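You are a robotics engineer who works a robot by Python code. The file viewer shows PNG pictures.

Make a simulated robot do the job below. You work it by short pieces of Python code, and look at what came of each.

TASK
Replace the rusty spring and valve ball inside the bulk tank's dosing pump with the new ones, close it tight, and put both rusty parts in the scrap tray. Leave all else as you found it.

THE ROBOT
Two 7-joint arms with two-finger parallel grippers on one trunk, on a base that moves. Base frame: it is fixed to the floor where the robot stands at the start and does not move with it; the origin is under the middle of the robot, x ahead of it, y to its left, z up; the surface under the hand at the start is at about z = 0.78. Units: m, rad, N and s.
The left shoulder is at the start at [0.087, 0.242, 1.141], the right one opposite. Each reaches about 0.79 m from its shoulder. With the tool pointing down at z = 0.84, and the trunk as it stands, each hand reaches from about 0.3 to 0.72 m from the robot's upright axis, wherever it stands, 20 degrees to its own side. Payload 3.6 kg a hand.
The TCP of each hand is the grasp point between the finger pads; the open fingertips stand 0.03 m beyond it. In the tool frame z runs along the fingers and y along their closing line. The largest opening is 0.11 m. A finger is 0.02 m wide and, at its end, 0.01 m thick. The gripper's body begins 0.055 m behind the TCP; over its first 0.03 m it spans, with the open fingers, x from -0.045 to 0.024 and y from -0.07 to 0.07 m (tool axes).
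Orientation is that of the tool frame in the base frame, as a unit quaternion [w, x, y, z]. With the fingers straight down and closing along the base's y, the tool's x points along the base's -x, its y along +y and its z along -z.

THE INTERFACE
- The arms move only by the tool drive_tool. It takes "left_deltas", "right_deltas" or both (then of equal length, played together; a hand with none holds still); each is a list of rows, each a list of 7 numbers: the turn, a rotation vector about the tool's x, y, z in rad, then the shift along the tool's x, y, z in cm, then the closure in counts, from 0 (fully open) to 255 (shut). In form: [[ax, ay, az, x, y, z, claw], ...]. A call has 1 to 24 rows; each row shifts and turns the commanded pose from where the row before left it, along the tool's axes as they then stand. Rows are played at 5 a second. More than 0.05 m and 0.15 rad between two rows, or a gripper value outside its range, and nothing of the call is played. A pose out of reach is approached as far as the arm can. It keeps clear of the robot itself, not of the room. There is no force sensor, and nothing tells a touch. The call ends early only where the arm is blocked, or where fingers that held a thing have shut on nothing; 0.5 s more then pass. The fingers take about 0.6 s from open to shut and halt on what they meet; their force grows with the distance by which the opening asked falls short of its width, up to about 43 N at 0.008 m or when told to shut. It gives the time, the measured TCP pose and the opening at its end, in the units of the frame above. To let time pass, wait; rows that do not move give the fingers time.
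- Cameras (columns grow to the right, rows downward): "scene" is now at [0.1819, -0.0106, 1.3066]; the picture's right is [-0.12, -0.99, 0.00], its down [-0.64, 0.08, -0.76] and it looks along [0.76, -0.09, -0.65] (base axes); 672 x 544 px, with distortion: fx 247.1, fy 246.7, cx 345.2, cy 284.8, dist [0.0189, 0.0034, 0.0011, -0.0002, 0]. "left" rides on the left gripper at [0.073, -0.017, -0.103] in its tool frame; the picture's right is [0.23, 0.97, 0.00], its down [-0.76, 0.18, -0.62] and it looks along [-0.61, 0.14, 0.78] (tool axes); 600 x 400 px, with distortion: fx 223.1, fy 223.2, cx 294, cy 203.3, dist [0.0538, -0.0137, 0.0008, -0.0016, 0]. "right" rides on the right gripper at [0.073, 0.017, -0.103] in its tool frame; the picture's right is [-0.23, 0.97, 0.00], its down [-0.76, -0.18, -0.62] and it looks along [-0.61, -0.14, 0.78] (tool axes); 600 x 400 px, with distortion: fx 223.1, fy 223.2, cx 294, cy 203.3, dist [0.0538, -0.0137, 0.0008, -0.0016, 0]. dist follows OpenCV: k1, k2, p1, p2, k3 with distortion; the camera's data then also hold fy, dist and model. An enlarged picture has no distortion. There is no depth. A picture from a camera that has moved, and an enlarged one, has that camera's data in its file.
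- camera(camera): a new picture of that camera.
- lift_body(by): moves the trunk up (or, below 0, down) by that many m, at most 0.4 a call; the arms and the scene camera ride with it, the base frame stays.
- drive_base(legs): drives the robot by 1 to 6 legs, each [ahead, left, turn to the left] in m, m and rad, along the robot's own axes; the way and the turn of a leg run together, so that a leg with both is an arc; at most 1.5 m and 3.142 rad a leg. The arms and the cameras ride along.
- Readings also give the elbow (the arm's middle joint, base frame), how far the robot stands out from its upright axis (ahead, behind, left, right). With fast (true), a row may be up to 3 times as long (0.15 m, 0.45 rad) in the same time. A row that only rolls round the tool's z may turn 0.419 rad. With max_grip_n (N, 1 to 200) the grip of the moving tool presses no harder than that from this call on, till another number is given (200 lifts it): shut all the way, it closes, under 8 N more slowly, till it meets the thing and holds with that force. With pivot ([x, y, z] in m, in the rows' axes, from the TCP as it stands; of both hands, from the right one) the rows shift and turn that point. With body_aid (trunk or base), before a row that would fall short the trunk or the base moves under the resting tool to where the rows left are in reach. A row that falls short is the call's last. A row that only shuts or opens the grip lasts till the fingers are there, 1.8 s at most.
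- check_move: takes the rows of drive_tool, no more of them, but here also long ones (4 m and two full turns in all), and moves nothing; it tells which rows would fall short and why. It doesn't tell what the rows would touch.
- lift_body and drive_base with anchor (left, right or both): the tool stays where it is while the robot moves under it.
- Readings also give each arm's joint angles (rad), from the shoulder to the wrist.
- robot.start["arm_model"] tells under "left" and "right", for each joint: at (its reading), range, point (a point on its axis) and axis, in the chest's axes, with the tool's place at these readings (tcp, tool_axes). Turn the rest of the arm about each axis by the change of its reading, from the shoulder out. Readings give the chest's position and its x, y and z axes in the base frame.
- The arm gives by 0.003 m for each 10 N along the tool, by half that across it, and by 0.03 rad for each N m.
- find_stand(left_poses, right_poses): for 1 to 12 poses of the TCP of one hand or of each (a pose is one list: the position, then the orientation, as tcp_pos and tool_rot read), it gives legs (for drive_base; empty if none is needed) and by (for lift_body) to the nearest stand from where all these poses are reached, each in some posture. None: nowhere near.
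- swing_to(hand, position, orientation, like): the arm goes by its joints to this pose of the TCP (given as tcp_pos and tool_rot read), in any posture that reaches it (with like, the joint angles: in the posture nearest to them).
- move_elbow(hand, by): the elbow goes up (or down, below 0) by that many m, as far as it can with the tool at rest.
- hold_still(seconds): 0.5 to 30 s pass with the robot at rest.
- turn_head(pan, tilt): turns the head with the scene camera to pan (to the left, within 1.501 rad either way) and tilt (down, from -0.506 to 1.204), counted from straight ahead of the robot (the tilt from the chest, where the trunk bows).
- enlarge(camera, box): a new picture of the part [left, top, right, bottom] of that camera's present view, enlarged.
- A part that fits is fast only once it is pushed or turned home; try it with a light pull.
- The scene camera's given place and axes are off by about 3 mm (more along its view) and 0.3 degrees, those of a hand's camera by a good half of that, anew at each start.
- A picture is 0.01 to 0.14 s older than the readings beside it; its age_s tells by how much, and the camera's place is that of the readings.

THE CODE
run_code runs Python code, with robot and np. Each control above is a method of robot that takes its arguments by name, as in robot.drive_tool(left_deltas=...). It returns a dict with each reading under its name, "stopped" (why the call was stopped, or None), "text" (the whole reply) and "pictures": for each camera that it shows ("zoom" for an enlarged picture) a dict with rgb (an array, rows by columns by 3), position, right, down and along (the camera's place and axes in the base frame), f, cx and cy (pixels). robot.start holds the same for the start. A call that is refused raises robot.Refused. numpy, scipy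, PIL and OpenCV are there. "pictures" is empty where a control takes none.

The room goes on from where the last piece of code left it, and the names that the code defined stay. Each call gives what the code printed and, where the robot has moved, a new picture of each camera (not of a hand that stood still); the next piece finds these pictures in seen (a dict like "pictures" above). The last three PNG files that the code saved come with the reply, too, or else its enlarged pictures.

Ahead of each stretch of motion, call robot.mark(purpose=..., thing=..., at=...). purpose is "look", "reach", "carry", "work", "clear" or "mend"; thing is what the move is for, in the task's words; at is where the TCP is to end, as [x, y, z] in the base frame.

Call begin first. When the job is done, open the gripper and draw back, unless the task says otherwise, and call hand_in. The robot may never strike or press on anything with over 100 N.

Request:
begin()

```text
The code runs in /workdir/runs/start0.
time: 0.0
left_tcp_pos: [0.4962, 0.0988, 1.1773]
left_tool_rot: [0.0, 0.0, 1.0, 0.0]
left_gripper_width: 0.1099
left_joint angles: [2.379, 0.387, -1.742, 1.452, 2.857, -2.119, 1.784]
left_elbow: [0.3324, 0.3315, 1.3111]
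right_tcp_pos: [0.3598, -0.2002, 1.2108]
right_tool_rot: [0.0, 0.0, 1.0, 0.0]
right_gripper_width: 0.1101
right_joint angles: [2.436, 0.822, -1.464, 1.979, -1.819, 2.445, -2.782]
right_elbow: [0.2673, -0.4516, 1.2905]
trunk travel left (down, up): [-0.258, 0.505]
robot x, y, heading: [0.0012, -0.0035, 0.002]
stands out: [0.551, 0.274, 0.403, 0.515]
chest position: [0.0674, -0.0001, 1.1453]
chest axes: [[0.9821, 0.0, -0.1883], [0.0, 1.0, 0.0001], [0.1883, -0.0001, 0.9821]]
head pan, tilt: [-0.124, 0.705]
at 0 s; pictures: scene, right, left
```

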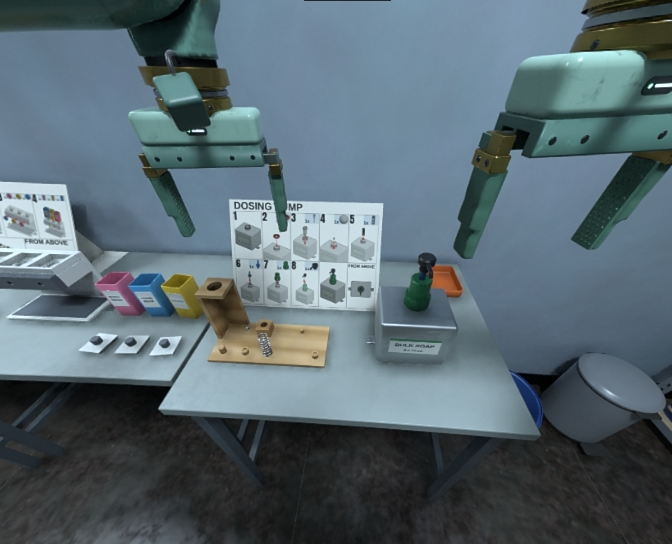

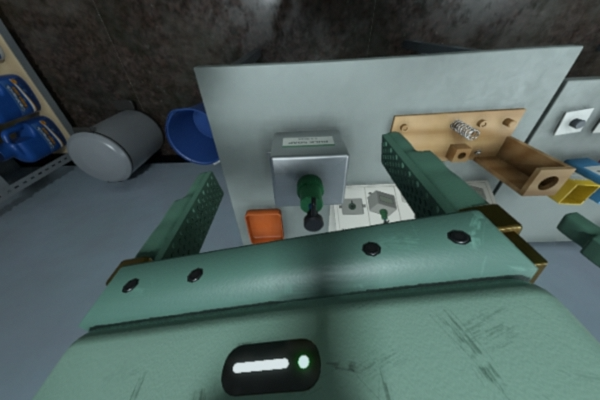

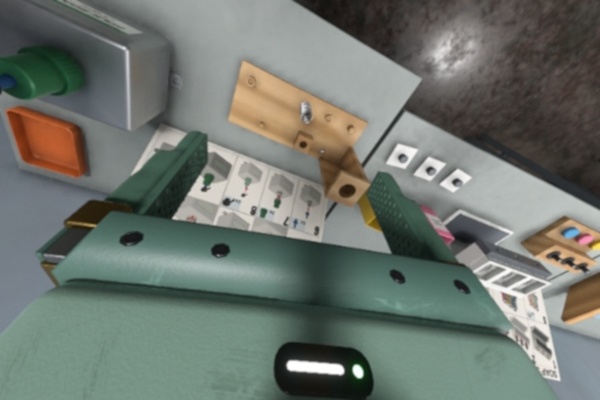

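```python
from PIL import Image
def save(p,name):
    Image.fromarray(p['rgb']).save(name)
r=robot.enlarge(camera="scene",box=[225,195,390,315]); save(r['pictures']['zoom'],'a.png'); print(r['text'])
r=robot.enlarge(camera="scene",box=[190,265,340,375]); save(r['pictures']['zoom'],'b.png')
r=robot.enlarge(camera="scene",box=[355,240,485,375]); save(r['pictures']['zoom'],'c.png')
print(r['pictures']['zoom'].keys(), r['pictures']['zoom']['rgb'].shape)
print(robot.start.keys()); print(robot.start['arm_model'])
```

```text
4.09 times; it has an f, cx and cy of its own
dict_keys(['position', 'right', 'down', 'along', 'f', 'cx', 'cy', 'age_s', 'rgb']) (544, 672, 3)
dict_keys(['stopped', 'text', 'time', 'left_tcp_pos', 'left_tool_rot', 'left_gripper_width', 'left_joint angles', 'left_elbow', 'right_tcp_pos', 'right_tool_rot', 'right_gripper_width', 'right_joint angles', 'right_elbow', 'trunk travel left (down, up)', 'robot x, y, heading', 'stands out', 'chest position', 'chest axes', 'head pan, tilt', 'pictures', 'arm_model'])
{'left': {'at': [2.37941, 0.38781, -1.74149, 1.45246, 2.85693, -2.11883, 1.78408], 'range': [[-1.15192, 2.96706], [-0.40143, 2.56563], [-2.56563, 2.56563], [0.03491, 2.51327], [-2.86234, 2.86234], [-2.86234, 2.86234], [-3.00197, 3.00197]], 'point': [[0.0193, 0.1738, 0.0002], [0.0193, 0.2418, 0.0002], [0.0791, 0.2772, 0.0629], [0.2297, 0.3332, 0.2136], [0.2886, 0.2679, 0.2538], [0.3773, 0.0993, 0.2989], [0.3877, 0.0992, 0.2449]], 'axis': [[0.0, -1.0, 0.0001], [-0.7237, 0.0001, 0.6901], [-0.6388, -0.3783, -0.6699], [0.6689, 0.1572, -0.7266], [-0.4529, 0.8612, -0.2306], [-0.9257, 0.1826, 0.3311], [-0.1889, 0.0004, 0.982]], 'slides': [False, False, False, False, False, False, False], 'tcp': [0.4132, 0.0992, 0.1123], 'tool_axes': [[-0.982, -0.001, -0.1889], [-0.0009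, 1.0, -0.0006], [0.1889, -0.0004, -0.982]]}, 'right': {'at': [2.43683, 0.82205, -1.46503, 1.97868, -1.81881, 2.44556, -2.78188], 'range': [[-1.15192, 2.96706], [-0.40143, 2.56563], [-2.56563, 2.56563], [0.03491, 2.51327], [-2.86234, 2.86234], [-2.86234, 2.86234], [-3.00197, 3.00197]], 'point': [[0.0193, -0.1736, 0.0002], [0.0193, -0.2416, 0.0002], [0.0606, -0.3102, 0.0487], [0.1682, -0.4505, 0.1802], [0.2015, -0.3782, 0.2351], [0.2376, -0.1996, 0.3069], [0.2479, -0.1996, 0.2529]], 'axis': [[0.0, -1.0, 0.0001], [0.7621, -0.0001, -0.6475], [0.4407, -0.7325, 0.5188], [-0.8079, -0.0719, 0.5849], [0.1842, 0.912, 0.3665], [-0.206, 0.8104, -0.5484], [0.1877, 0.0002, -0.9822]], 'slides': [False, False, False, False, False, False, False], 'tcp': [0.2733, -0.1995, 0.1203], 'tool_axes': [[-0.9822, -0.0005, -0.1877], [-0.0005, 1.0, 0.0001], [0.1877, 0.0002, -0.9822]]}}
at 0 s; pictures: a.png, b.png, c.png
```

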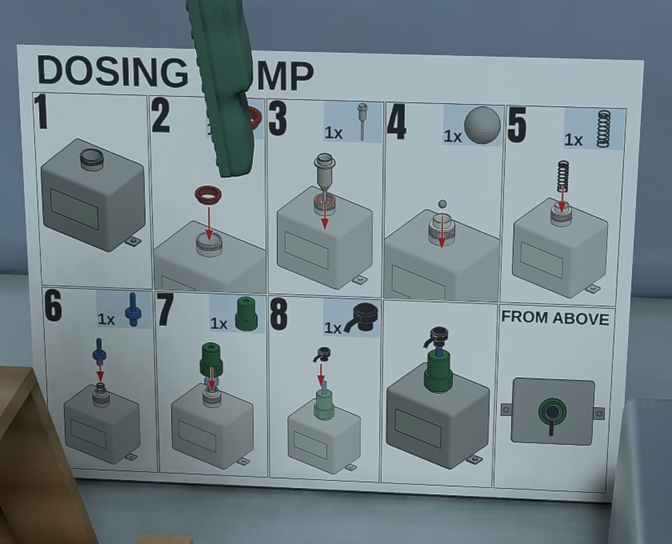

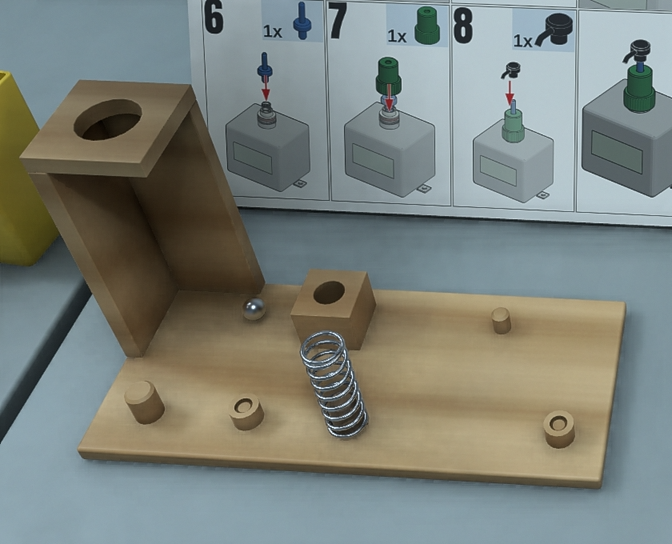

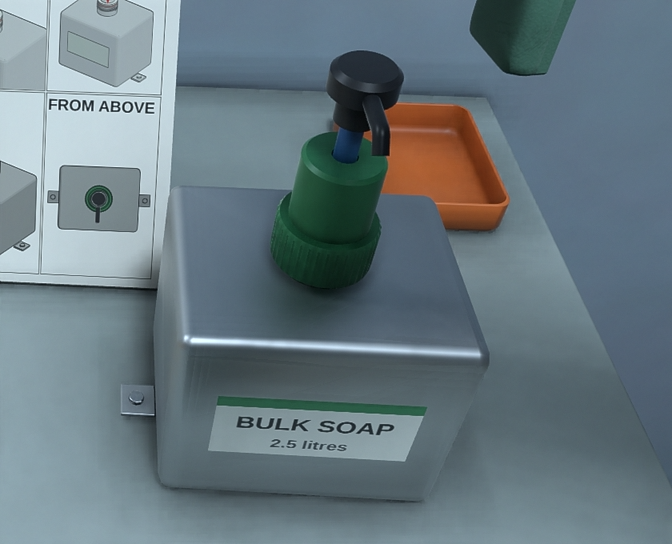

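```python
def zoom(cam,box,name=None):
    r=robot.enlarge(camera=cam,box=box); p=r['pictures']['zoom']
    if name: save(p,name)
    return p
zoom("scene",[260,208,325,262],'a.png')
zoom("scene",[315,208,380,262],'b.png')
zoom("scene",[232,256,297,310],'c.png')
```

```text
at 0 s; pictures: a.png, b.png, c.png
```

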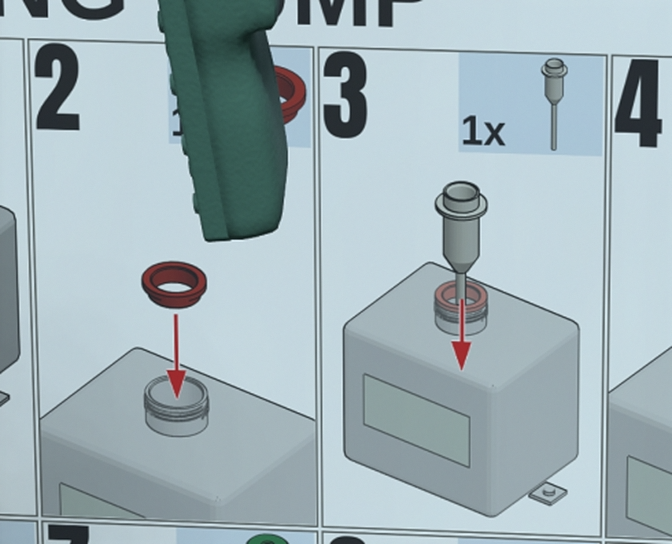

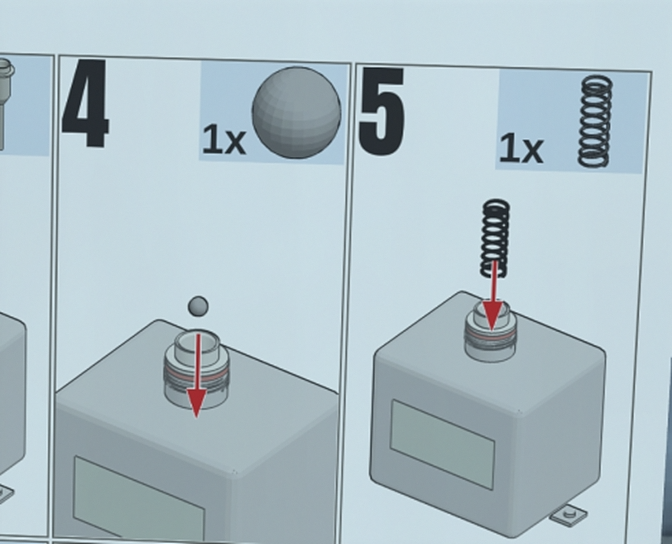

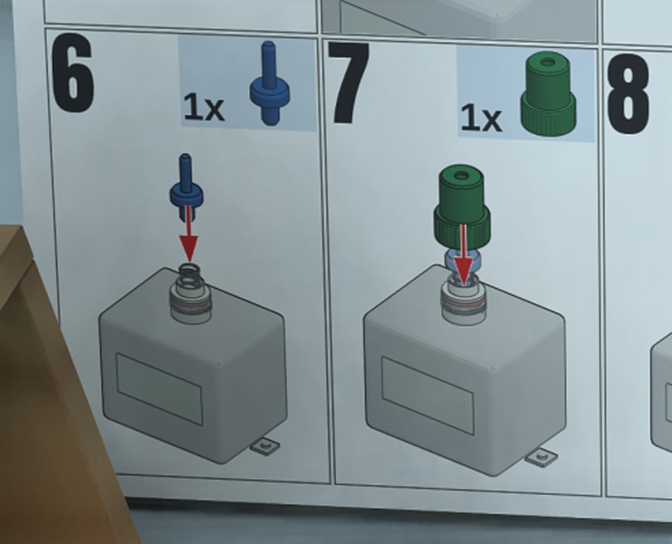

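```python
zoom("scene",[287,256,352,310],'a.png')
zoom("scene",[390,247,465,315],'b.png')
zoom("scene",[200,310,285,368],'c.png')
```

```text
at 0 s; pictures: a.png, b.png, c.png
```

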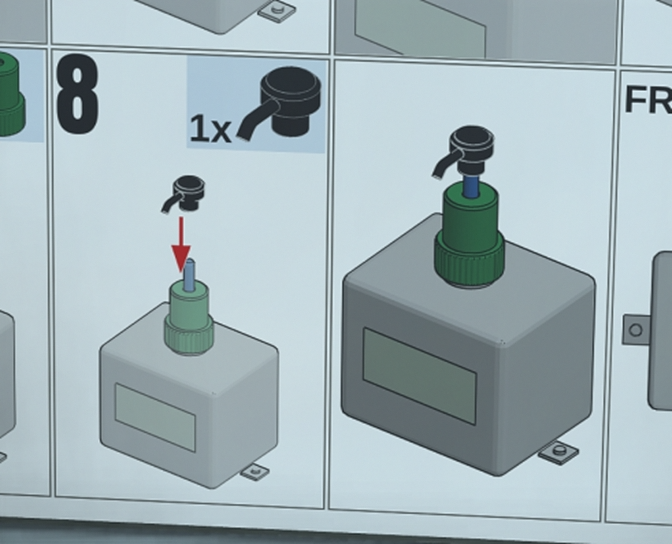

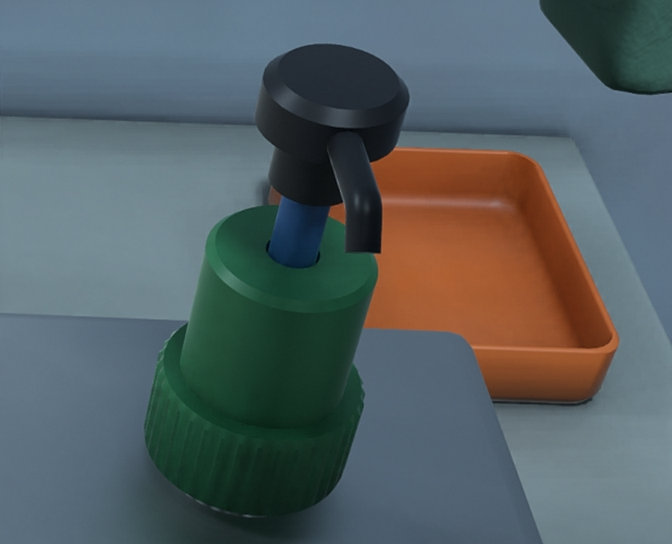

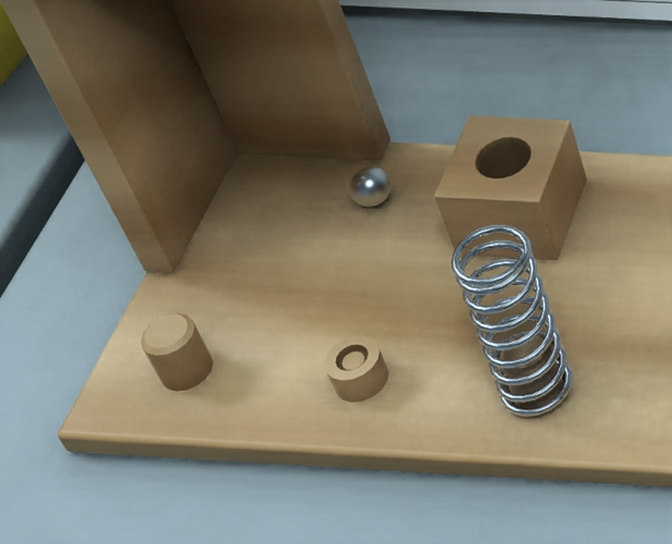

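```python
import cv2
from scipy.spatial.transform import Rotation as Rot
np.set_printoptions(precision=4,suppress=True,linewidth=160)
for k,p in robot.start['pictures'].items(): print(k,{a:b for a,b in p.items() if a!='rgb'})
zL=zoom("left",[220,50,385,210],'a.png')
zR=zoom("right",[240,125,360,245],'b.png')
zR2=zoom("right",[385,95,585,205],'c.png')
for z in (zL,zR,zR2): print({a:b for a,b in z.items() if a!='rgb'},z['rgb'].shape)
```

```text
scene {'position': array([ 0.1819, -0.0106,  1.3066]), 'right': array([-0.1237, -0.9923,  0.    ]), 'down': array([-0.6434,  0.0802, -0.7613]), 'along': array([ 0.7555, -0.0942, -0.6484]), 'f': 247.1, 'cx': 345.2, 'cy': 284.8, 'fy': 246.7, 'dist': array([ 0.0189,  0.0034,  0.0011, -0.0002,  0.    ]), 'model': 'radial', 'age_s': 0.037}
right {'position': array([ 0.2881, -0.1828,  1.3144]), 'right': array([ 0.2267,  0.974 , -0.    ]), 'down': array([ 0.7627, -0.1775,  0.6219]), 'along': array([ 0.6057, -0.141 , -0.7831]), 'f': 223.1, 'cx': 294.0, 'cy': 203.3, 'fy': 223.2, 'dist': array([ 0.0538, -0.0137,  0.0008, -0.0016,  0.    ]), 'model': 'radial', 'age_s': 0.032}
left {'position': array([0.4241, 0.0835, 1.2805]), 'right': array([-0.227 ,  0.9739,  0.0005]), 'down': array([0.7622, 0.1772, 0.6226]), 'along': array([ 0.6062,  0.1417, -0.7826]), 'f': 223.1, 'cx': 294.0, 'cy': 203.3, 'fy': 223.2, 'dist': array([ 0.0538, -0.0137,  0.0008, -0.0016,  0.    ]), 'model': 'radial', 'age_s': 0.024}
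{'position': array([0.4241, 0.0835, 1.2805]), 'right': array([-0.227 ,  0.9739,  0.0005]), 'down': array([0.7622, 0.1772, 0.6226]), 'along': array([ 0.6062,  0.1417, -0.7826]), 'f': 562.6, 'cx': 278.5, 'cy': 378.7, 'age_s': 0.024} (396, 600, 3)
{'position': array([ 0.2881, -0.1828,  1.3144]), 'right': array([ 0.2267,  0.974 , -0.    ]), 'down': array([ 0.7627, -0.1775,  0.6219]), 'along': array([ 0.6057, -0.141 , -0.7831]), 'f': 739.5, 'cx': 280.0, 'cy': 257.9, 'age_s': 0.032} (396, 600, 3)
{'position': array([ 0.2881, -0.1828,  1.3144]), 'right': array([ 0.2267,  0.974 , -0.    ]), 'down': array([ 0.7627, -0.1775,  0.6219]), 'along': array([ 0.6057, -0.141 , -0.7831]), 'f': 708.7, 'cx': -284.9, 'cy': 364.3, 'age_s': 0.032} (396, 600, 3)
at 0 s; pictures: a.png, b.png, c.png
```

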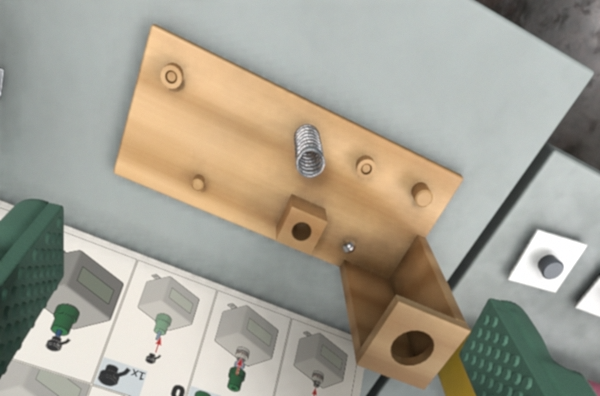

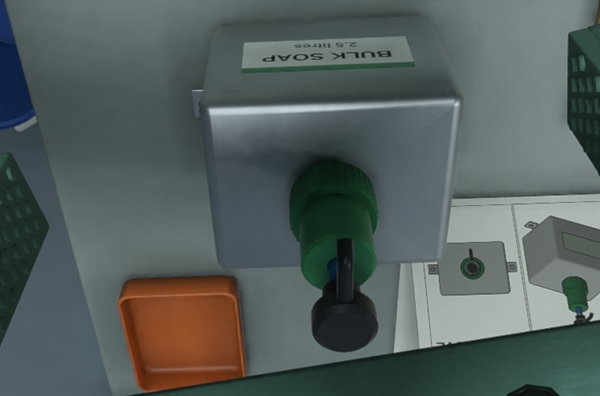

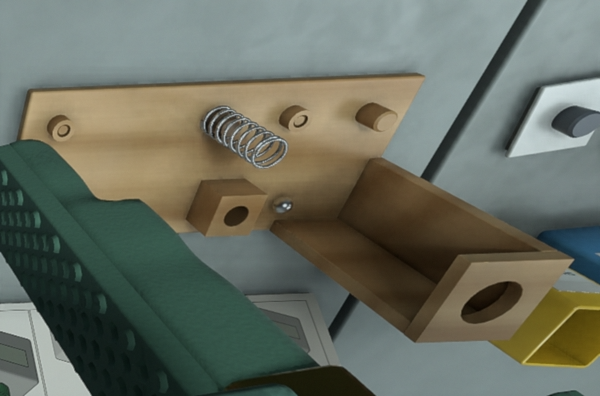

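```python
def ray(p,u,v):
    if 'dist' in p:
        K=np.array([[p['f'],0,p['cx']],[0,p['fy'],p['cy']],[0,0,1]])
        x,y=cv2.undistortPoints(np.array([[[u,v]]],float),K,np.array(p['dist']))[0,0]
    else:
        x=(u-p['cx'])/p['f']; y=(v-p['cy'])/p['f']
    d=np.array(p['along'])+x*np.array(p['right'])+y*np.array(p['down'])
    return np.array(p['position'],float),d/np.linalg.norm(d)
def proj(p,X):
    X=np.atleast_2d(np.array(X,float))-np.array(p['position'])
    c=np.stack([X@p['right'],X@p['down'],X@p['along']],1)
    if 'dist' in p:
        K=np.array([[p['f'],0,p['cx']],[0,p['fy'],p['cy']],[0,0,1]])
        o=cv2.projectPoints(c,np.zeros(3),np.zeros(3),K,np.array(p['dist']))[0][:,0]
    else:
        o=np.stack([p['cx']+p['f']*c[:,0]/c[:,2],p['cy']+p['f']*c[:,1]/c[:,2]],1)
    return o[0] if len(o)==1 else o
def tri(*obs):
    A=np.zeros((3,3));b=np.zeros(3);rs=[]
    for p,u,v in obs:
        o,d=ray(p,u,v);M=np.eye(3)-np.outer(d,d);A+=M;b+=M@o;rs.append((o,M))
    X=np.linalg.solve(A,b)
    return X,np.array([np.linalg.norm(M@(X-o)) for o,M in rs])
def onz(p,u,v,z):
    o,d=ray(p,u,v);return o+d*(z-o[2])/d[2]
zS=zoom("scene",[190,265,340,375]); zT=zoom("scene",[355,240,485,375]); zH=zoom("scene",[390,247,465,315]); zS2=zoom("scene",[200,310,285,368])
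F={'ball':((254,308),(349,247),(283,206)),
'blockhole':((329,292),(302,231),(236,216)),
'tallhole':((108,121),(412,348),(492,302)),
'cup1':((244,406),(366,168),(297,119)),
'cup2':((559,423),(171,76),(62,129)),
'bigpeg':((140,393),(423,197),(384,121)),
'springtop':((324,347),(311,163),(270,153)),
'c_near_left':((79,451),(462,177),(425,74)),
'c_near_right':((602,481),(153,26),(30,90)),
}
for k,(a,b,c) in F.items(): print(k,*tri((zS,*a),(zL,*b),(zR2,*c)))
print('smallpeg',*tri((zS,501,314),(zL,198,184)))
print('c_far_right',*tri((zS,627,302),(zL,116,172)))
print('headtop',*tri((zT,367,68),(zR,344,326)))
print('tank fl',*tri((zT,186,341),(zR,458,101)))
print('tank fr',*tri((zT,482,354),(zR,208,110)))
print('tray nr',*tri((zT,508,203),(zR,122,297)))
```

```text
ball [0.6319 0.1958 0.7993] [0.0035 0.0031 0.0009]
blockhole [0.6173 0.1462 0.8226] [0.0033 0.0032 0.0007]
tallhole [0.6326 0.2291 0.947 ] [0.0033 0.0025 0.0009]
cup1 [0.5595 0.1873 0.8021] [0.0031 0.0032 0.0005]
cup2 [0.5275 0.021  0.8031] [0.003  0.003  0.0001]
bigpeg [0.5687 0.24   0.8119] [0.003  0.003  0.0006]
springtop [0.5493 0.1338 0.8584] [0.0041 0.0035 0.0008]
c_near_left [0.5497 0.2724 0.7931] [0.0033 0.0028 0.0006]
c_near_right [0.4999 0.0019 0.7882] [0.004  0.0033 0.0007]
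smallpeg [0.6052 0.0521 0.8021] [0.0034 0.0034]
c_far_right [ 0.6172 -0.0203  0.7868] [0.0041 0.0041]
headtop [ 0.5433 -0.2095  1.0483] [0.0002 0.0002]
tank fl [ 0.5029 -0.1266  0.9178] [0.0012 0.0012]
tank fr [ 0.4748 -0.2705  0.9193] [0.001 0.001]
tray nr [ 0.6754 -0.4161  0.8268] [0.001 0.001]
at 0 s; pictures: 015_zoom.png, 016_zoom.png, 017_zoom.png
```

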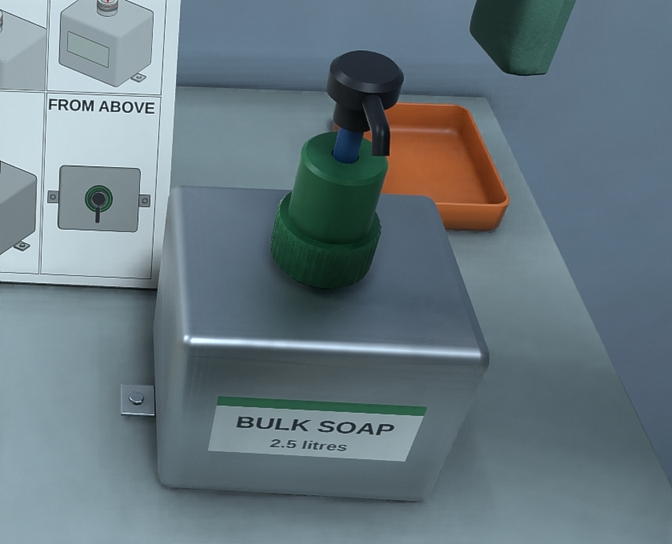

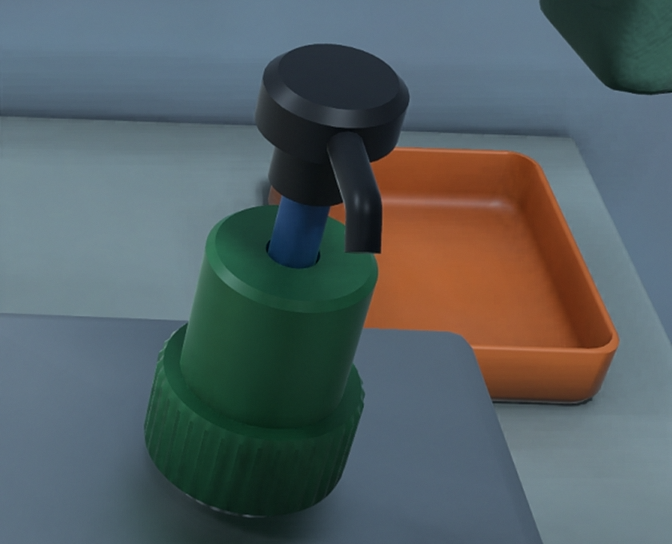

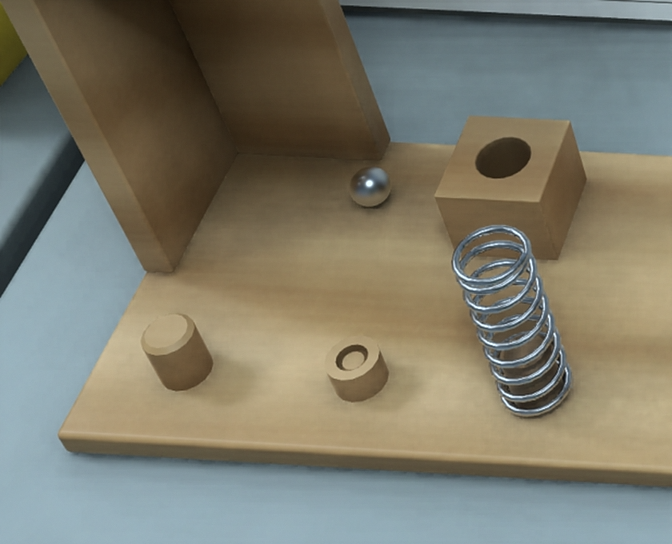

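```python
S0=robot.start['pictures']['scene'];R0=robot.start['pictures']['right'];L0=robot.start['pictures']['left']
print('table nl',*tri((S0,160,409),(R0,582,46),(L0,421,78)))
print('table nr',*tri((S0,540,434),(R0,195,67)))
print(onz(S0,160,409,.78),onz(S0,540,434,.78),onz(zT,488,97,.78))
for uv in [(508,203),(467,106)]: print('tray',onz(zT,*uv,.81))
for uv in [(120,296),(236,291),(140,390)]: print('trayR',onz(zR,*uv,.81))
print('sheet',onz(S0,378,311,.78),onz(S0,238,304,.78))
dn=[0,0,1,0]
print(robot.find_stand(left_poses=[[0.543,-0.21,1.1]+dn,[0.543,-0.21,0.98]+dn,[0.62,0.146,0.86]+dn],right_poses=[[0.543,-0.21,1.12]+dn,[0.75,-0.37,0.87]+dn]))
print(robot.start['text'])
```

```text
table nl [0.4523 0.3391 0.783 ] [0.0038 0.0002 0.0036]
table nr [ 0.3118 -0.3872  0.7975] [0.0002 0.0002]
[0.4539 0.3368 0.78  ] [ 0.3161 -0.4002  0.78  ] [ 0.861  -0.5073  0.78  ]
tray [ 0.6915 -0.4305  0.81  ]
tray [ 0.8122 -0.4554  0.81  ]
trayR [ 0.6883 -0.4252  0.81  ]
trayR [ 0.7064 -0.321   0.81  ]
trayR [ 0.8128 -0.4508  0.81  ]
sheet [ 0.6664 -0.1675  0.78  ] [0.7472 0.2431 0.78  ]
{'stopped': None, 'text': 'legs: [[0.15, -0.15, 0.0]]\nby: -0.1', 'legs': [[0.15, -0.15, 0.0]], 'by': -0.1, 'pictures': {}}
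time: 0.0
left_tcp_pos: [0.4962, 0.0988, 1.1773]
left_tool_rot: [0.0, 0.0, 1.0, 0.0]
left_gripper_width: 0.1099
left_joint angles: [2.379, 0.387, -1.742, 1.452, 2.857, -2.119, 1.784]
left_elbow: [0.3324, 0.3315, 1.3111]
right_tcp_pos: [0.3598, -0.2002, 1.2108]
right_tool_rot: [0.0, 0.0, 1.0, 0.0]
right_gripper_width: 0.1101
right_joint angles: [2.436, 0.822, -1.464, 1.979, -1.819, 2.445, -2.782]
right_elbow: [0.2673, -0.4516, 1.2905]
trunk travel left (down, up): [-0.258, 0.505]
robot x, y, heading: [0.0012, -0.0035, 0.002]
stands out: [0.551, 0.274, 0.403, 0.515]
chest position: [0.0674, -0.0001, 1.1453]
chest axes: [[0.9821, 0.0, -0.1883], [0.0, 1.0, 0.0001], [0.1883, -0.0001, 0.9821]]
head pan, tilt: [-0.124, 0.705]
at 0 s; pictures: scene
```

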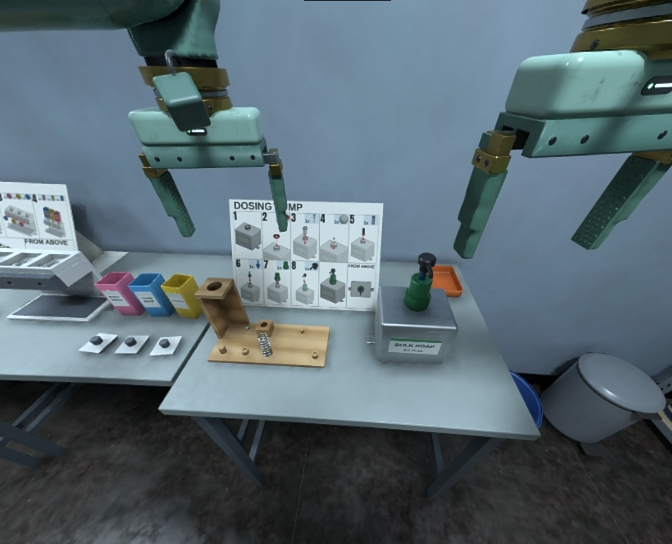

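```python
TH=-0.185
RT=Rot.from_euler('z',TH).as_matrix()   # table axes (w,u,z) in base
def T(X): return RT.T@np.array(X,float)
def B(X): return RT@np.array(X,float)
print('feet',T(onz(S0,262,488,0)),T(onz(S0,432,495,0)))
zz=zoom("scene",[150,380,580,544],'a.png')
print('sheet top',T(onz(S0,383,203,1.05)),T(onz(S0,383,203,1.02)))
AM=robot.start['arm_model']
def fk(h,q,full=False):
    m=AM[h];R=np.eye(3);t=np.zeros(3);pts=[];axs=[]
    for i in range(7):
        a=np.array(m['axis'][i]);a=a/np.linalg.norm(a);p=np.array(m['point'][i])
        pts.append(R@p+t);axs.append(R@a)
        Ri=Rot.from_rotvec(a*(q[i]-m['at'][i])).as_matrix()
        t=R@(p-Ri@p)+t;R=R@Ri
    Rt=np.array(m['tool_axes']).T
    o=(R@np.array(m['tcp'])+t,R@Rt)
    return o+(np.array(pts),np.array(axs)) if full else o
def q2R(q): return Rot.from_quat([q[1],q[2],q[3],q[0]]).as_matrix()
def R2q(R):
    q=Rot.from_matrix(R).as_quat();return [q[3],q[0],q[1],q[2]]
C=np.array(robot.start['chest axes']).T;cp=np.array(robot.start['chest position'])
for h in('left','right'):
    p,R=fk(h,robot.start[h+'_joint angles']);print(C@p+cp,'\n',C@R)
print(fk('left',np.zeros(7),True))
print(fk('right',np.zeros(7),True))
```

```text
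feet [0.405  0.3791 0.    ] [ 0.4255 -0.3135  0.    ]
sheet top [ 0.8176 -0.0372  1.05  ] [ 0.892  -0.0442  1.02  ]
[0.4944 0.099  1.1775] 
 [[-1.     -0.0008  0.    ]
 [-0.0008  1.      0.0004]
 [-0.      0.0004 -1.    ]]
[ 0.3585 -0.1995  1.2119] 
 [[-1.     -0.0015 -0.    ]
 [-0.0015  1.      0.0007]
 [ 0.      0.0007 -1.    ]]
(array([ 0.0198,  0.2419, -0.7897]), array([[-1.    ,  0.    ,  0.0006],
       [ 0.    ,  1.    , -0.0001],
       [-0.0006, -0.0001, -1.    ]]), array([[ 0.0193,  0.1738,  0.0002],
       [ 0.0193,  0.2418,  0.0002],
       [ 0.0194,  0.2418, -0.0934],
       [ 0.0486,  0.2417, -0.3117],
       [ 0.0195,  0.2418, -0.4039],
       [ 0.0196,  0.2419, -0.5997],
       [ 0.0197,  0.2419, -0.6547]]), array([[ 0.    , -1.    ,  0.0001],
       [ 1.    ,  0.    ,  0.0005],
       [-0.0006,  0.    ,  1.    ],
       [-0.    , -1.    , -0.    ],
       [-0.0006,  0.    ,  1.    ],
       [-0.0003, -0.8659,  0.5002],
       [-0.0006,  0.0001,  1.    ]]))
(array([ 0.0197, -0.2417, -0.7898]), array([[-1.    ,  0.0001,  0.0005],
       [ 0.0001,  1.    , -0.0001],
       [-0.0005, -0.0001, -1.    ]]), array([[ 0.0193, -0.1736,  0.0002],
       [ 0.0193, -0.2416,  0.0002],
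       [ 0.0193, -0.2416, -0.0934],
       [ 0.0485, -0.2417, -0.3118],
       [ 0.0194, -0.2418, -0.404 ],
       [ 0.0195, -0.2417, -0.5999],
       [ 0.0195, -0.2417, -0.6548]]), array([[ 0.    , -1.    ,  0.0001],
       [-1.    , -0.    , -0.0005],
       [ 0.0005, -0.0002, -1.    ],
       [-0.0001, -1.    ,  0.0001],
       [ 0.0006, -0.0001, -1.    ],
       [ 0.0002, -0.866 , -0.5001],
       [ 0.0005, -0.0001, -1.    ]]))
at 0 s; pictures: a.png
```

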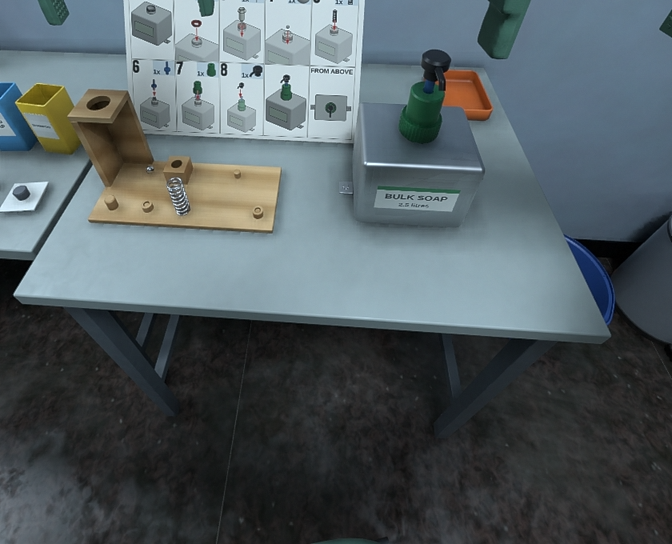

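```python
from scipy.optimize import least_squares
RD=np.diag([-1.,1,-1])
def Rz(a): return Rot.from_euler('z',a).as_matrix()
def Ry(a): return Rot.from_euler('y',a).as_matrix()
def Rx(a): return Rot.from_euler('x',a).as_matrix()
D=np.pi/180
def ori(head=0,tilt=0,roll=0):
    "table frame: fingers point toward heading 'head', tilt from straight down, then roll about tool z (deg)"
    return Rz(head*D)@Ry(-tilt*D)@RD@Rz(roll*D)
def ik(h,p,R,q0,it=80):
    lo,hi=np.array(AM[h]['range']).T;q=np.array(q0,float)
    for _ in range(it):
        pp,RR,pts,axs=fk(h,q,True)
        e=np.r_[p-pp,0.3*Rot.from_matrix(R@RR.T).as_rotvec()]
        if np.linalg.norm(e)<2e-4: break
        J=np.vstack([np.cross(axs,pp-pts).T,0.3*axs.T])
        Wt=np.clip(np.minimum(q-lo,hi-q)/0.4,0.03,1)
        dq=Wt*(J.T@np.linalg.solve((J*Wt)@J.T+1e-4*np.eye(6),e))
        dq*=min(1,0.3/np.abs(dq).max());q=np.clip(q+dq,lo+.03,hi-.03)
    return q,np.linalg.norm(e)
def tochest(p,R,st):
    Rb=Rz(st[2]);return C.T@(Rb.T@(np.array(p)-[st[0],st[1],0])-cp),C.T@Rb.T@R
tests=[('left','pump hi',[.572,-.106,1.11],ori(-30)),('left','pump lo',[.572,-.106,.98],ori(-30)),
('left','block',[.58,.255,.87],ori(0)),('left','ball',[.575,.295,.82],ori(45,30)),('left','spring',[.516,.231,.87],ori(0)),
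('right','pump',[.572,-.106,1.0],ori(0)),('right','pumphi',[.572,-.106,1.13],ori(0)),
('right','side',[.56,-.106,.97],ori(20,55)),('right','sidehi',[.56,-.106,1.13],ori(20,55)),
('right','pour',[.82,-.25,.85],ori(0,55,180)),('right','tray',[.80,-.25,.86],ori(0,40))]
for st in [(0.08,-0.04,0),(0.1,-0.04,0),(0.1,0,0)]:
    print(st)
    for h,n,p,R in tests:
        q,e=ik(h,*tochest(p,R,st),AM[h]['at'],200);print('  ',h,n,np.round(q,2),round(e,4))
```

```text
(0.08, -0.04, 0)
   left pump hi [ 2.24 -0.07 -1.74  1.17  2.72 -1.94  1.3 ] 0.0
   left pump lo [ 2.07 -0.06 -1.9   1.32  2.44 -1.59  1.22] 0.0
   left block [ 1.96  0.9  -2.11  1.77  2.02 -1.39  1.22] 0.0001
   left ball [ 2.01  0.8  -2.46  1.99  1.26 -1.33  2.62] 0.0
   left spring [ 2.01  0.97 -2.16  2.06  1.91 -1.38  1.44] 0.0
   right pump [ 1.89  0.39 -1.59  1.68 -2.07  1.94 -2.48] 0.0
   right pumphi [ 2.16  0.34 -1.55  1.51 -1.96  2.17 -2.69] 0.0001
   right side [ 2.49  0.12 -2.54  2.37 -2.83  1.16 -0.94] 0.0912
   right sidehi [ 2.06  0.65 -1.49  2.32 -2.67  1.67 -2.23] 0.0
   right pour [ 2.28 -0.02 -2.54  1.47 -2.83  0.21 -2.97] 0.4095
   right tray [ 1.49  0.51 -1.56  1.19 -2.58  1.03 -2.47] 0.0
(0.1, -0.04, 0)
   left pump hi [ 2.27 -0.04 -1.74  1.27  2.72 -1.89  1.34] 0.0001
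   left pump lo [ 2.09 -0.04 -1.89  1.42  2.42 -1.56  1.28] 0.0
   left block [ 1.98  0.95 -2.13  1.86  1.98 -1.39  1.27] 0.0
   left ball [ 2.01  0.83 -2.47  2.06  1.24 -1.37  2.68] 0.0
   left spring [ 2.02  1.01 -2.18  2.14  1.87 -1.39  1.49] 0.0
   right pump [ 1.89  0.41 -1.58  1.77 -2.07  1.94 -2.42] 0.0
   right pumphi [ 2.15  0.37 -1.52  1.6  -1.95  2.17 -2.63] 0.0001
   right side [ 2.54  0.05 -2.54  2.44 -2.83  1.21 -0.85] 0.0942
   right sidehi [ 2.09  0.65 -1.49  2.39 -2.67  1.71 -2.19] 0.0
   right pour [ 2.33 -0.04 -2.54  1.59 -2.83  0.28 -2.97] 0.4084
   right tray [ 1.5   0.57 -1.58  1.31 -2.64  1.07 -2.4 ] 0.0001
(0.1, 0, 0)
   left pump hi [ 2.25 -0.18 -1.73  1.1   2.74 -1.93  1.34] 0.0
   left pump lo [ 2.07 -0.17 -1.89  1.26  2.46 -1.59  1.28] 0.0001
   left block [ 1.98  0.84 -2.13  1.88  1.98 -1.36  1.37] 0.0001
   left ball [ 2.02  0.68 -2.48  2.07  1.3  -1.39  2.81] 0.0
   left spring [ 2.02  0.88 -2.18  2.14  1.87 -1.35  1.61] 0.0002
   right pump [ 1.89  0.53 -1.58  1.83 -2.08  1.95 -2.47] 0.0
   right pumphi [ 2.17  0.49 -1.53  1.67 -1.95  2.18 -2.68] 0.0
   right side [ 2.48  0.3  -2.54  2.48 -2.83  1.25 -1.06] 0.1156
   right sidehi [ 2.04  0.81 -1.45  2.44 -2.63  1.67 -2.27] 0.0
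   right pour [ 2.3   0.11 -2.54  1.55 -2.83  0.23 -2.97] 0.4161
   right tray [ 1.49  0.65 -1.57  1.32 -2.58  1.02 -2.46] 0.0002
at 0 s; pictures: none, as the robot has not moved
```

```python
robot.mark(purpose="reach",thing="dosing pump",at=[0.575,-0.048,1.177])
r=robot.drive_base(legs=[[0.076,-0.047,-0.185]]);print(r['text']);last=r
```

```text
time: 1.7
left_tcp_pos: [0.5752, -0.0516, 1.1776]
left_tool_rot: [0.0, 0.094, 0.996, -0.001]
left_gripper_width: 0.1099
left_joint angles: [2.381, 0.387, -1.742, 1.452, 2.859, -2.119, 1.784]
left_elbow: [0.4599, 0.2098, 1.3118]
right_tcp_pos: [0.385, -0.3172, 1.2116]
right_tool_rot: [-0.001, 0.095, 0.995, 0.0]
right_gripper_width: 0.1101
right_joint angles: [2.436, 0.822, -1.464, 1.979, -1.819, 2.445, -2.78]
right_elbow: [0.2465, -0.5484, 1.2878]
trunk travel left (down, up): [-0.258, 0.505]
robot x, y, heading: [0.0682, -0.054, -0.19]
stands out: [0.55, 0.308, 0.403, 0.515]
chest position: [0.136, -0.0666, 1.1445]
chest axes: [[0.9644, -0.1859, -0.188], [0.1892, 0.9819, -0.0003], [0.1847, -0.0352, 0.9822]]
head pan, tilt: [-0.124, 0.705]
at 2 s; pictures: scene, right, left
```

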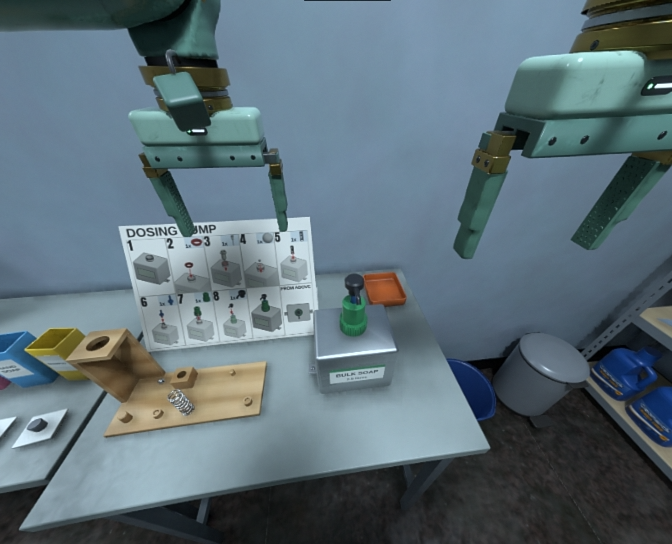

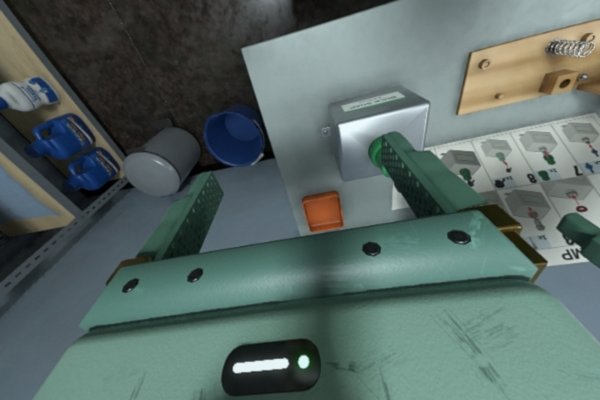

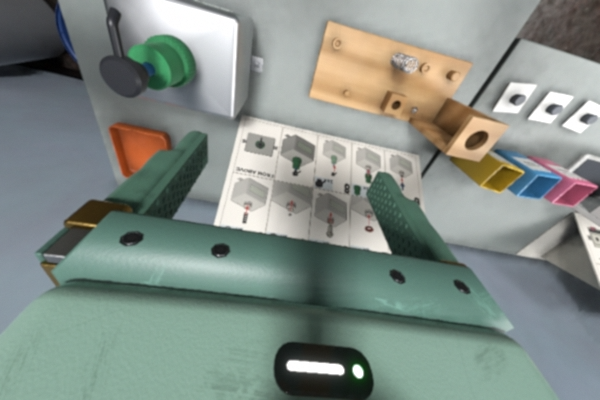

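```python
S1,L1,R1=[r['pictures'][k] for k in('scene','left','right')]
pS=zoom("scene",[314,268,398,342],'a.png')
pL=zoom("left",[85,2,215,102],'b.png')
tS=zoom("scene",[295,262,425,397],'c.png')
for z in (pS,pL,tS): print({a:b for a,b in z.items() if a!='rgb'})
```

```text
Traceback (most recent call last):
  File "code10", line 1, in <module>
    S1,L1,R1=[r['pictures'][k] for k in('scene','left','right')]
              ~~~~~~~~~~~~~^^^
KeyError: 'scene'
at 2 s; pictures: none, as the robot has not moved
```

```python
bS=zoom("scene",[60,300,275,450],'a.png')
bL=zoom("left",[305,15,515,170],'b.png')
bR=zoom("right",[450,15,600,120],'c.png')
```

```text
at 2 s; pictures: a.png, b.png, c.png
```

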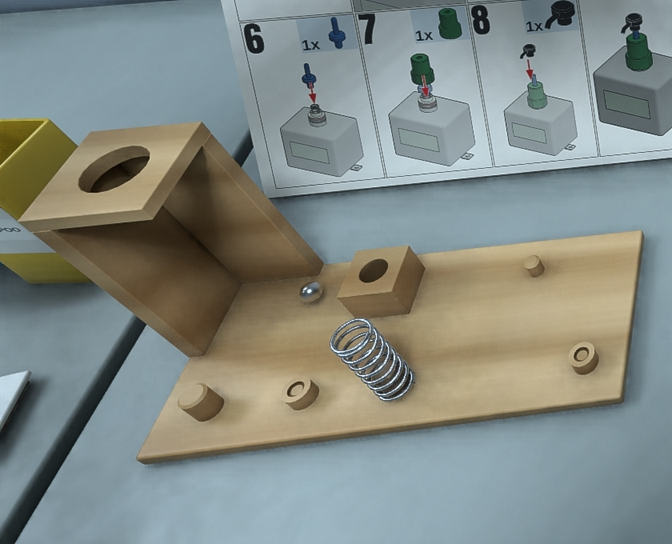

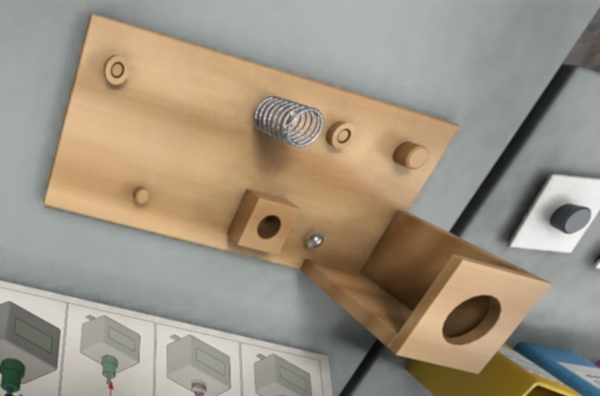

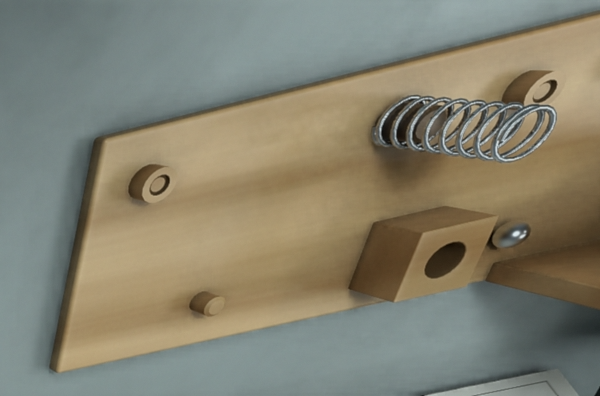

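```python
S1,L1,R1=[robot.camera(camera=k)['pictures'][k] for k in('scene','left','right')]
pS=zoom("scene",[314,268,398,342],'a.png')
pL=zoom("left",[85,2,215,102],'b.png')
tS=zoom("scene",[295,262,425,397],'c.png')
for z in (pS,pL,tS): print({a:b for a,b in z.items() if a!='rgb'})
```

```text
{'position': array([ 0.2463, -0.0989,  1.3067]), 'right': array([-0.3092, -0.951 ,  0.0004]), 'down': array([-0.6165,  0.2001, -0.7615]), 'along': array([ 0.7241, -0.2357, -0.6481]), 'f': 1815.0, 'cx': 256.6, 'cy': 123.6, 'age_s': 0.044}
{'position': array([ 0.5025, -0.0525,  1.2787]), 'right': array([-0.0409,  0.9992, -0.0012]), 'down': array([0.7821, 0.0328, 0.6224]), 'along': array([ 0.6219,  0.0245, -0.7827]), 'f': 910.1, 'cx': 863.0, 'cy': 792.7, 'age_s': 0.032}
{'position': array([ 0.2463, -0.0989,  1.3067]), 'right': array([-0.3092, -0.951 ,  0.0004]), 'down': array([-0.6165,  0.2001, -0.7615]), 'along': array([ 0.7241, -0.2357, -0.6481]), 'f': 999.0, 'cx': 276.2, 'cy': 92.1, 'age_s': 0.044}
at 2 s; pictures: a.png, b.png, c.png
```

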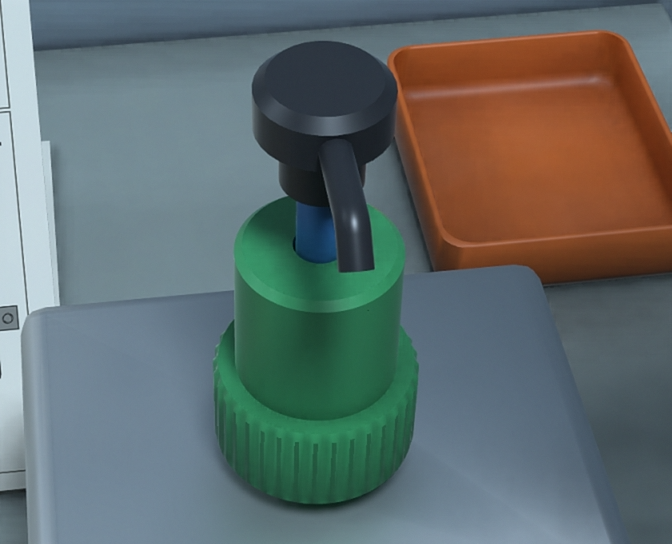

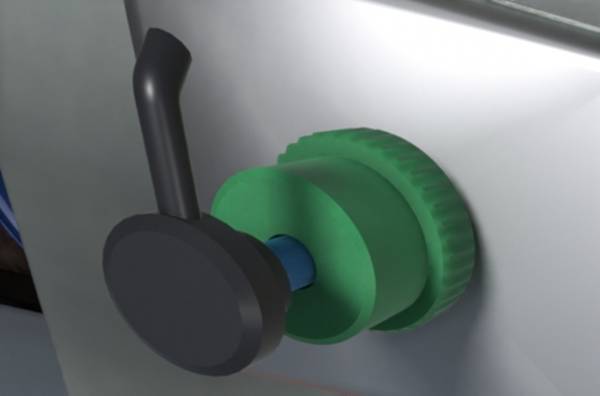

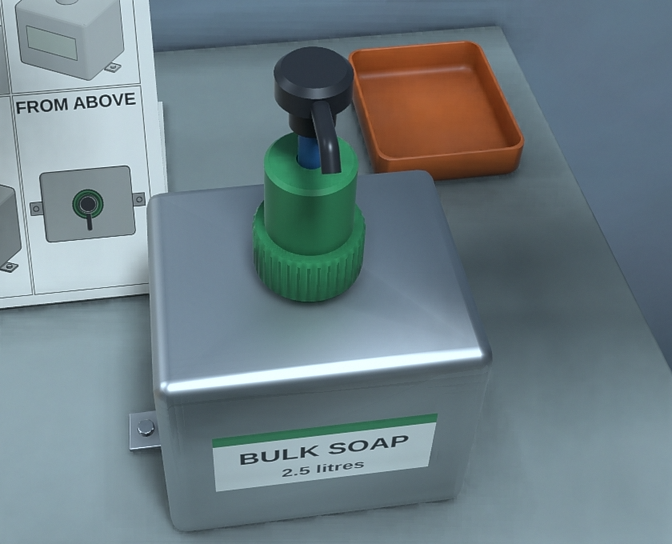

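```python
for z in (zS,zT,zH,zS2,bS,pS,tS,S0,S1): z['cam']='scene'
for z in (zL,bL,pL,L0,L1): z['cam']='left'
for z in (zR,zR2,bR,R0,R1): z['cam']='right'
OBS={'ball':[(zS,254,308),(zL,349,247),(zR2,283,206),(bS,311,292),(bL,315,241),(bR,511,235)],
'block':[(zS,329,292),(zL,302,231),(zR2,236,216),(bS,373,270),(bL,269,227),(bR,445,260)],
'tall':[(zS,108,121),(zL,412,348),(zR2,492,302),(bS,114,169),(bL,472,319)],
'cup1':[(zS,244,406),(zL,366,168),(zR2,297,119),(bS,296,388),(bL,343,135),(bR,545,90)],
'cup2':[(zS,559,423),(zL,171,76),(zR2,62,129),(bS,582,354),(bL,117,70),(bR,159,185)],
'bigpeg':[(zS,140,393),(zL,423,197),(zR2,384,121),(bS,193,395),(bL,417,157)],
'smallpeg':[(zS,501,314),(zL,198,184),(bS,532,261),(bL,142,197),(bR,215,306)],
'headtop':[(zT,367,68),(zR,344,326),(pS,324,79),(pL,174,297)],
'collartop':[(pS,319,247),(pL,290,262),(zH,293,250)],
'b_fl':[(bS,359,251),(bL,279,255),(bR,468,286)],'b_fr':[(bS,409,246),(bL,238,245),(bR,395,302)],
'b_nr':[(bS,392,289),(bL,260,197),(bR,421,231)],'b_nl':[(bS,338,295),(bL,300,208),(bR,497,216)],
't_fl':[(bS,91,131),(bL,479,374),(zS,80,80),(zR2,508,338)],'t_fr':[(bS,201,121),(bL,396,355),(zS,191,84),(zR2,418,343),(zL,358,365)],
't_nr':[(bS,142,210),(bL,461,258),(zS,141,164),(zR2,472,262),(zL,398,296)],'t_nl':[(bS,19,221),(bL,551,284),(zS,21,158),(zR2,572,260),(zL,470,331)],
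'wall_foot':[(bS,319,275),(bL,307,260),(bR,494,263),(zR2,276,222)],
'lwall_foot':[(bS,202,355),(bL,399,210),(zR2,375,158),(zS,140,357)],
}
CAL={k:np.zeros(6) for k in('scene','left','right')}
def cor(p,c=None):
    c=CAL[p['cam']] if c is None else c
    A=np.stack([p['right'],p['down'],p['along']],1);A2=A@Rot.from_rotvec(c[3:]).as_matrix()
    q=dict(p);q['position']=np.array(p['position'])+A@c[:3];q['right'],q['down'],q['along']=A2.T;return q
def bundle():
    ks=list(OBS);X0=np.array([tri(*OBS[k])[0] for k in ks]);cams=list(CAL)
    sig={'scene':[.003,.003,.005,.005,.005,.005],'left':[.0018,.0018,.003,.003,.003,.003]};sig['right']=sig['left']
    def f(x):
        c={k:x[6*i:6*i+6] for i,k in enumerate(cams)};X=x[18:].reshape(-1,3)
        r=[c[k]/sig[k] for k in cams]
        for k,Xk in zip(ks,X):
            for p,u,v in OBS[k]: r.append((proj(cor(p,c[p['cam']]),Xk)-[u,v])/0.7)
        return np.concatenate(r)
    s=least_squares(f,np.r_[np.zeros(18),X0.ravel()],loss='soft_l1',f_scale=2,x_scale=1e-3)
    cov=np.sqrt(np.diag(np.linalg.inv(s.jac.T@s.jac)))
    for i,k in enumerate(cams): CAL[k]=s.x[6*i:6*i+6];print(k,CAL[k],cov[6*i:6*i+6])
    print('rms',np.sqrt(np.mean(s.fun[18:]**2))*.7,np.abs(s.fun[18:]).max()*.7)
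    P=dict(zip(ks,s.x[18:].reshape(-1,3)))
    for k,sd in zip(ks,cov[18:].reshape(-1,3)): print(k,P[k],'T',T(P[k]),sd)
    return P
P=bundle()
```

```text
scene [-0.0017  0.0017 -0.0013  0.0016 -0.0031  0.0005] [0.0012 0.0014 0.0016 0.0018 0.002  0.0017]
left [-0.0007 -0.0003  0.0002 -0.0051 -0.0019  0.0009] [0.0013 0.0014 0.0021 0.0027 0.0023 0.0015]
right [-0.      0.0011 -0.0001 -0.0021 -0.0024 -0.0055] [0.0012 0.0012 0.0019 0.0019 0.0023 0.0017]
rms 0.9025284578810698 4.777067106160871
ball [0.6365 0.1992 0.7928] T [0.589  0.3128 0.7928] [0.0027 0.002  0.0025]
block [0.6217 0.1488 0.8171] T [0.5837 0.2606 0.8171] [0.0025 0.0018 0.0024]
tall [0.6365 0.2327 0.9425] T [0.5828 0.3458 0.9425] [0.0025 0.0019 0.0022]
cup1 [0.5625 0.1898 0.7987] T [0.518  0.2901 0.7987] [0.0024 0.0019 0.0024]
cup2 [0.5311 0.0221 0.7984] T [0.5179 0.1194 0.7984] [0.0022 0.0015 0.0024]
bigpeg [0.5733 0.2445 0.8048] T [0.5185 0.3458 0.8048] [0.0025 0.002  0.0025]
smallpeg [0.6083 0.0535 0.8   ] T [0.5881 0.1645 0.8   ] [0.0025 0.0017 0.0024]
headtop [ 0.5511 -0.2113  1.0426] T [ 0.5805 -0.1063  1.0426] [0.002  0.0013 0.0021]
collartop [ 0.5521 -0.2115  0.9885] T [ 0.5816 -0.1064  0.9885] [0.002  0.0013 0.0022]
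b_fl [0.6405 0.1614 0.8188] T [0.5999 0.2765 0.8188] [0.0027 0.0021 0.0027]
b_fr [0.6349 0.1289 0.8178] T [0.6003 0.2435 0.8178] [0.0026 0.0019 0.0026]
b_nr [0.6012 0.1343 0.8176] T [0.5662 0.2426 0.8176] [0.0025 0.0019 0.0026]
b_nl [0.6073 0.1662 0.8189] T [0.5664 0.2751 0.8189] [0.0025 0.002  0.0025]
t_fl [0.6719 0.2561 0.9426] T [0.6133 0.3753 0.9426] [0.0026 0.0021 0.0022]
t_fr [0.6612 0.198  0.9429] T [0.6135 0.3162 0.9429] [0.0026 0.0019 0.0022]
t_nr [0.6009 0.2079 0.9427] T [0.5524 0.3149 0.9427] [0.0024 0.0018 0.0022]
t_nl [0.6143 0.2679 0.9413] T [0.5546 0.3763 0.9413] [0.0024 0.002  0.0022]
wall_foot [0.6534 0.2006 0.7868] T [0.6053 0.3174 0.7868] [0.0028 0.0022 0.0027]
lwall_foot [0.6122 0.2595 0.7878] T [0.5541 0.3677 0.7878] [0.0027 0.0021 0.0026]
at 2 s; pictures: none, as the robot has not moved
```

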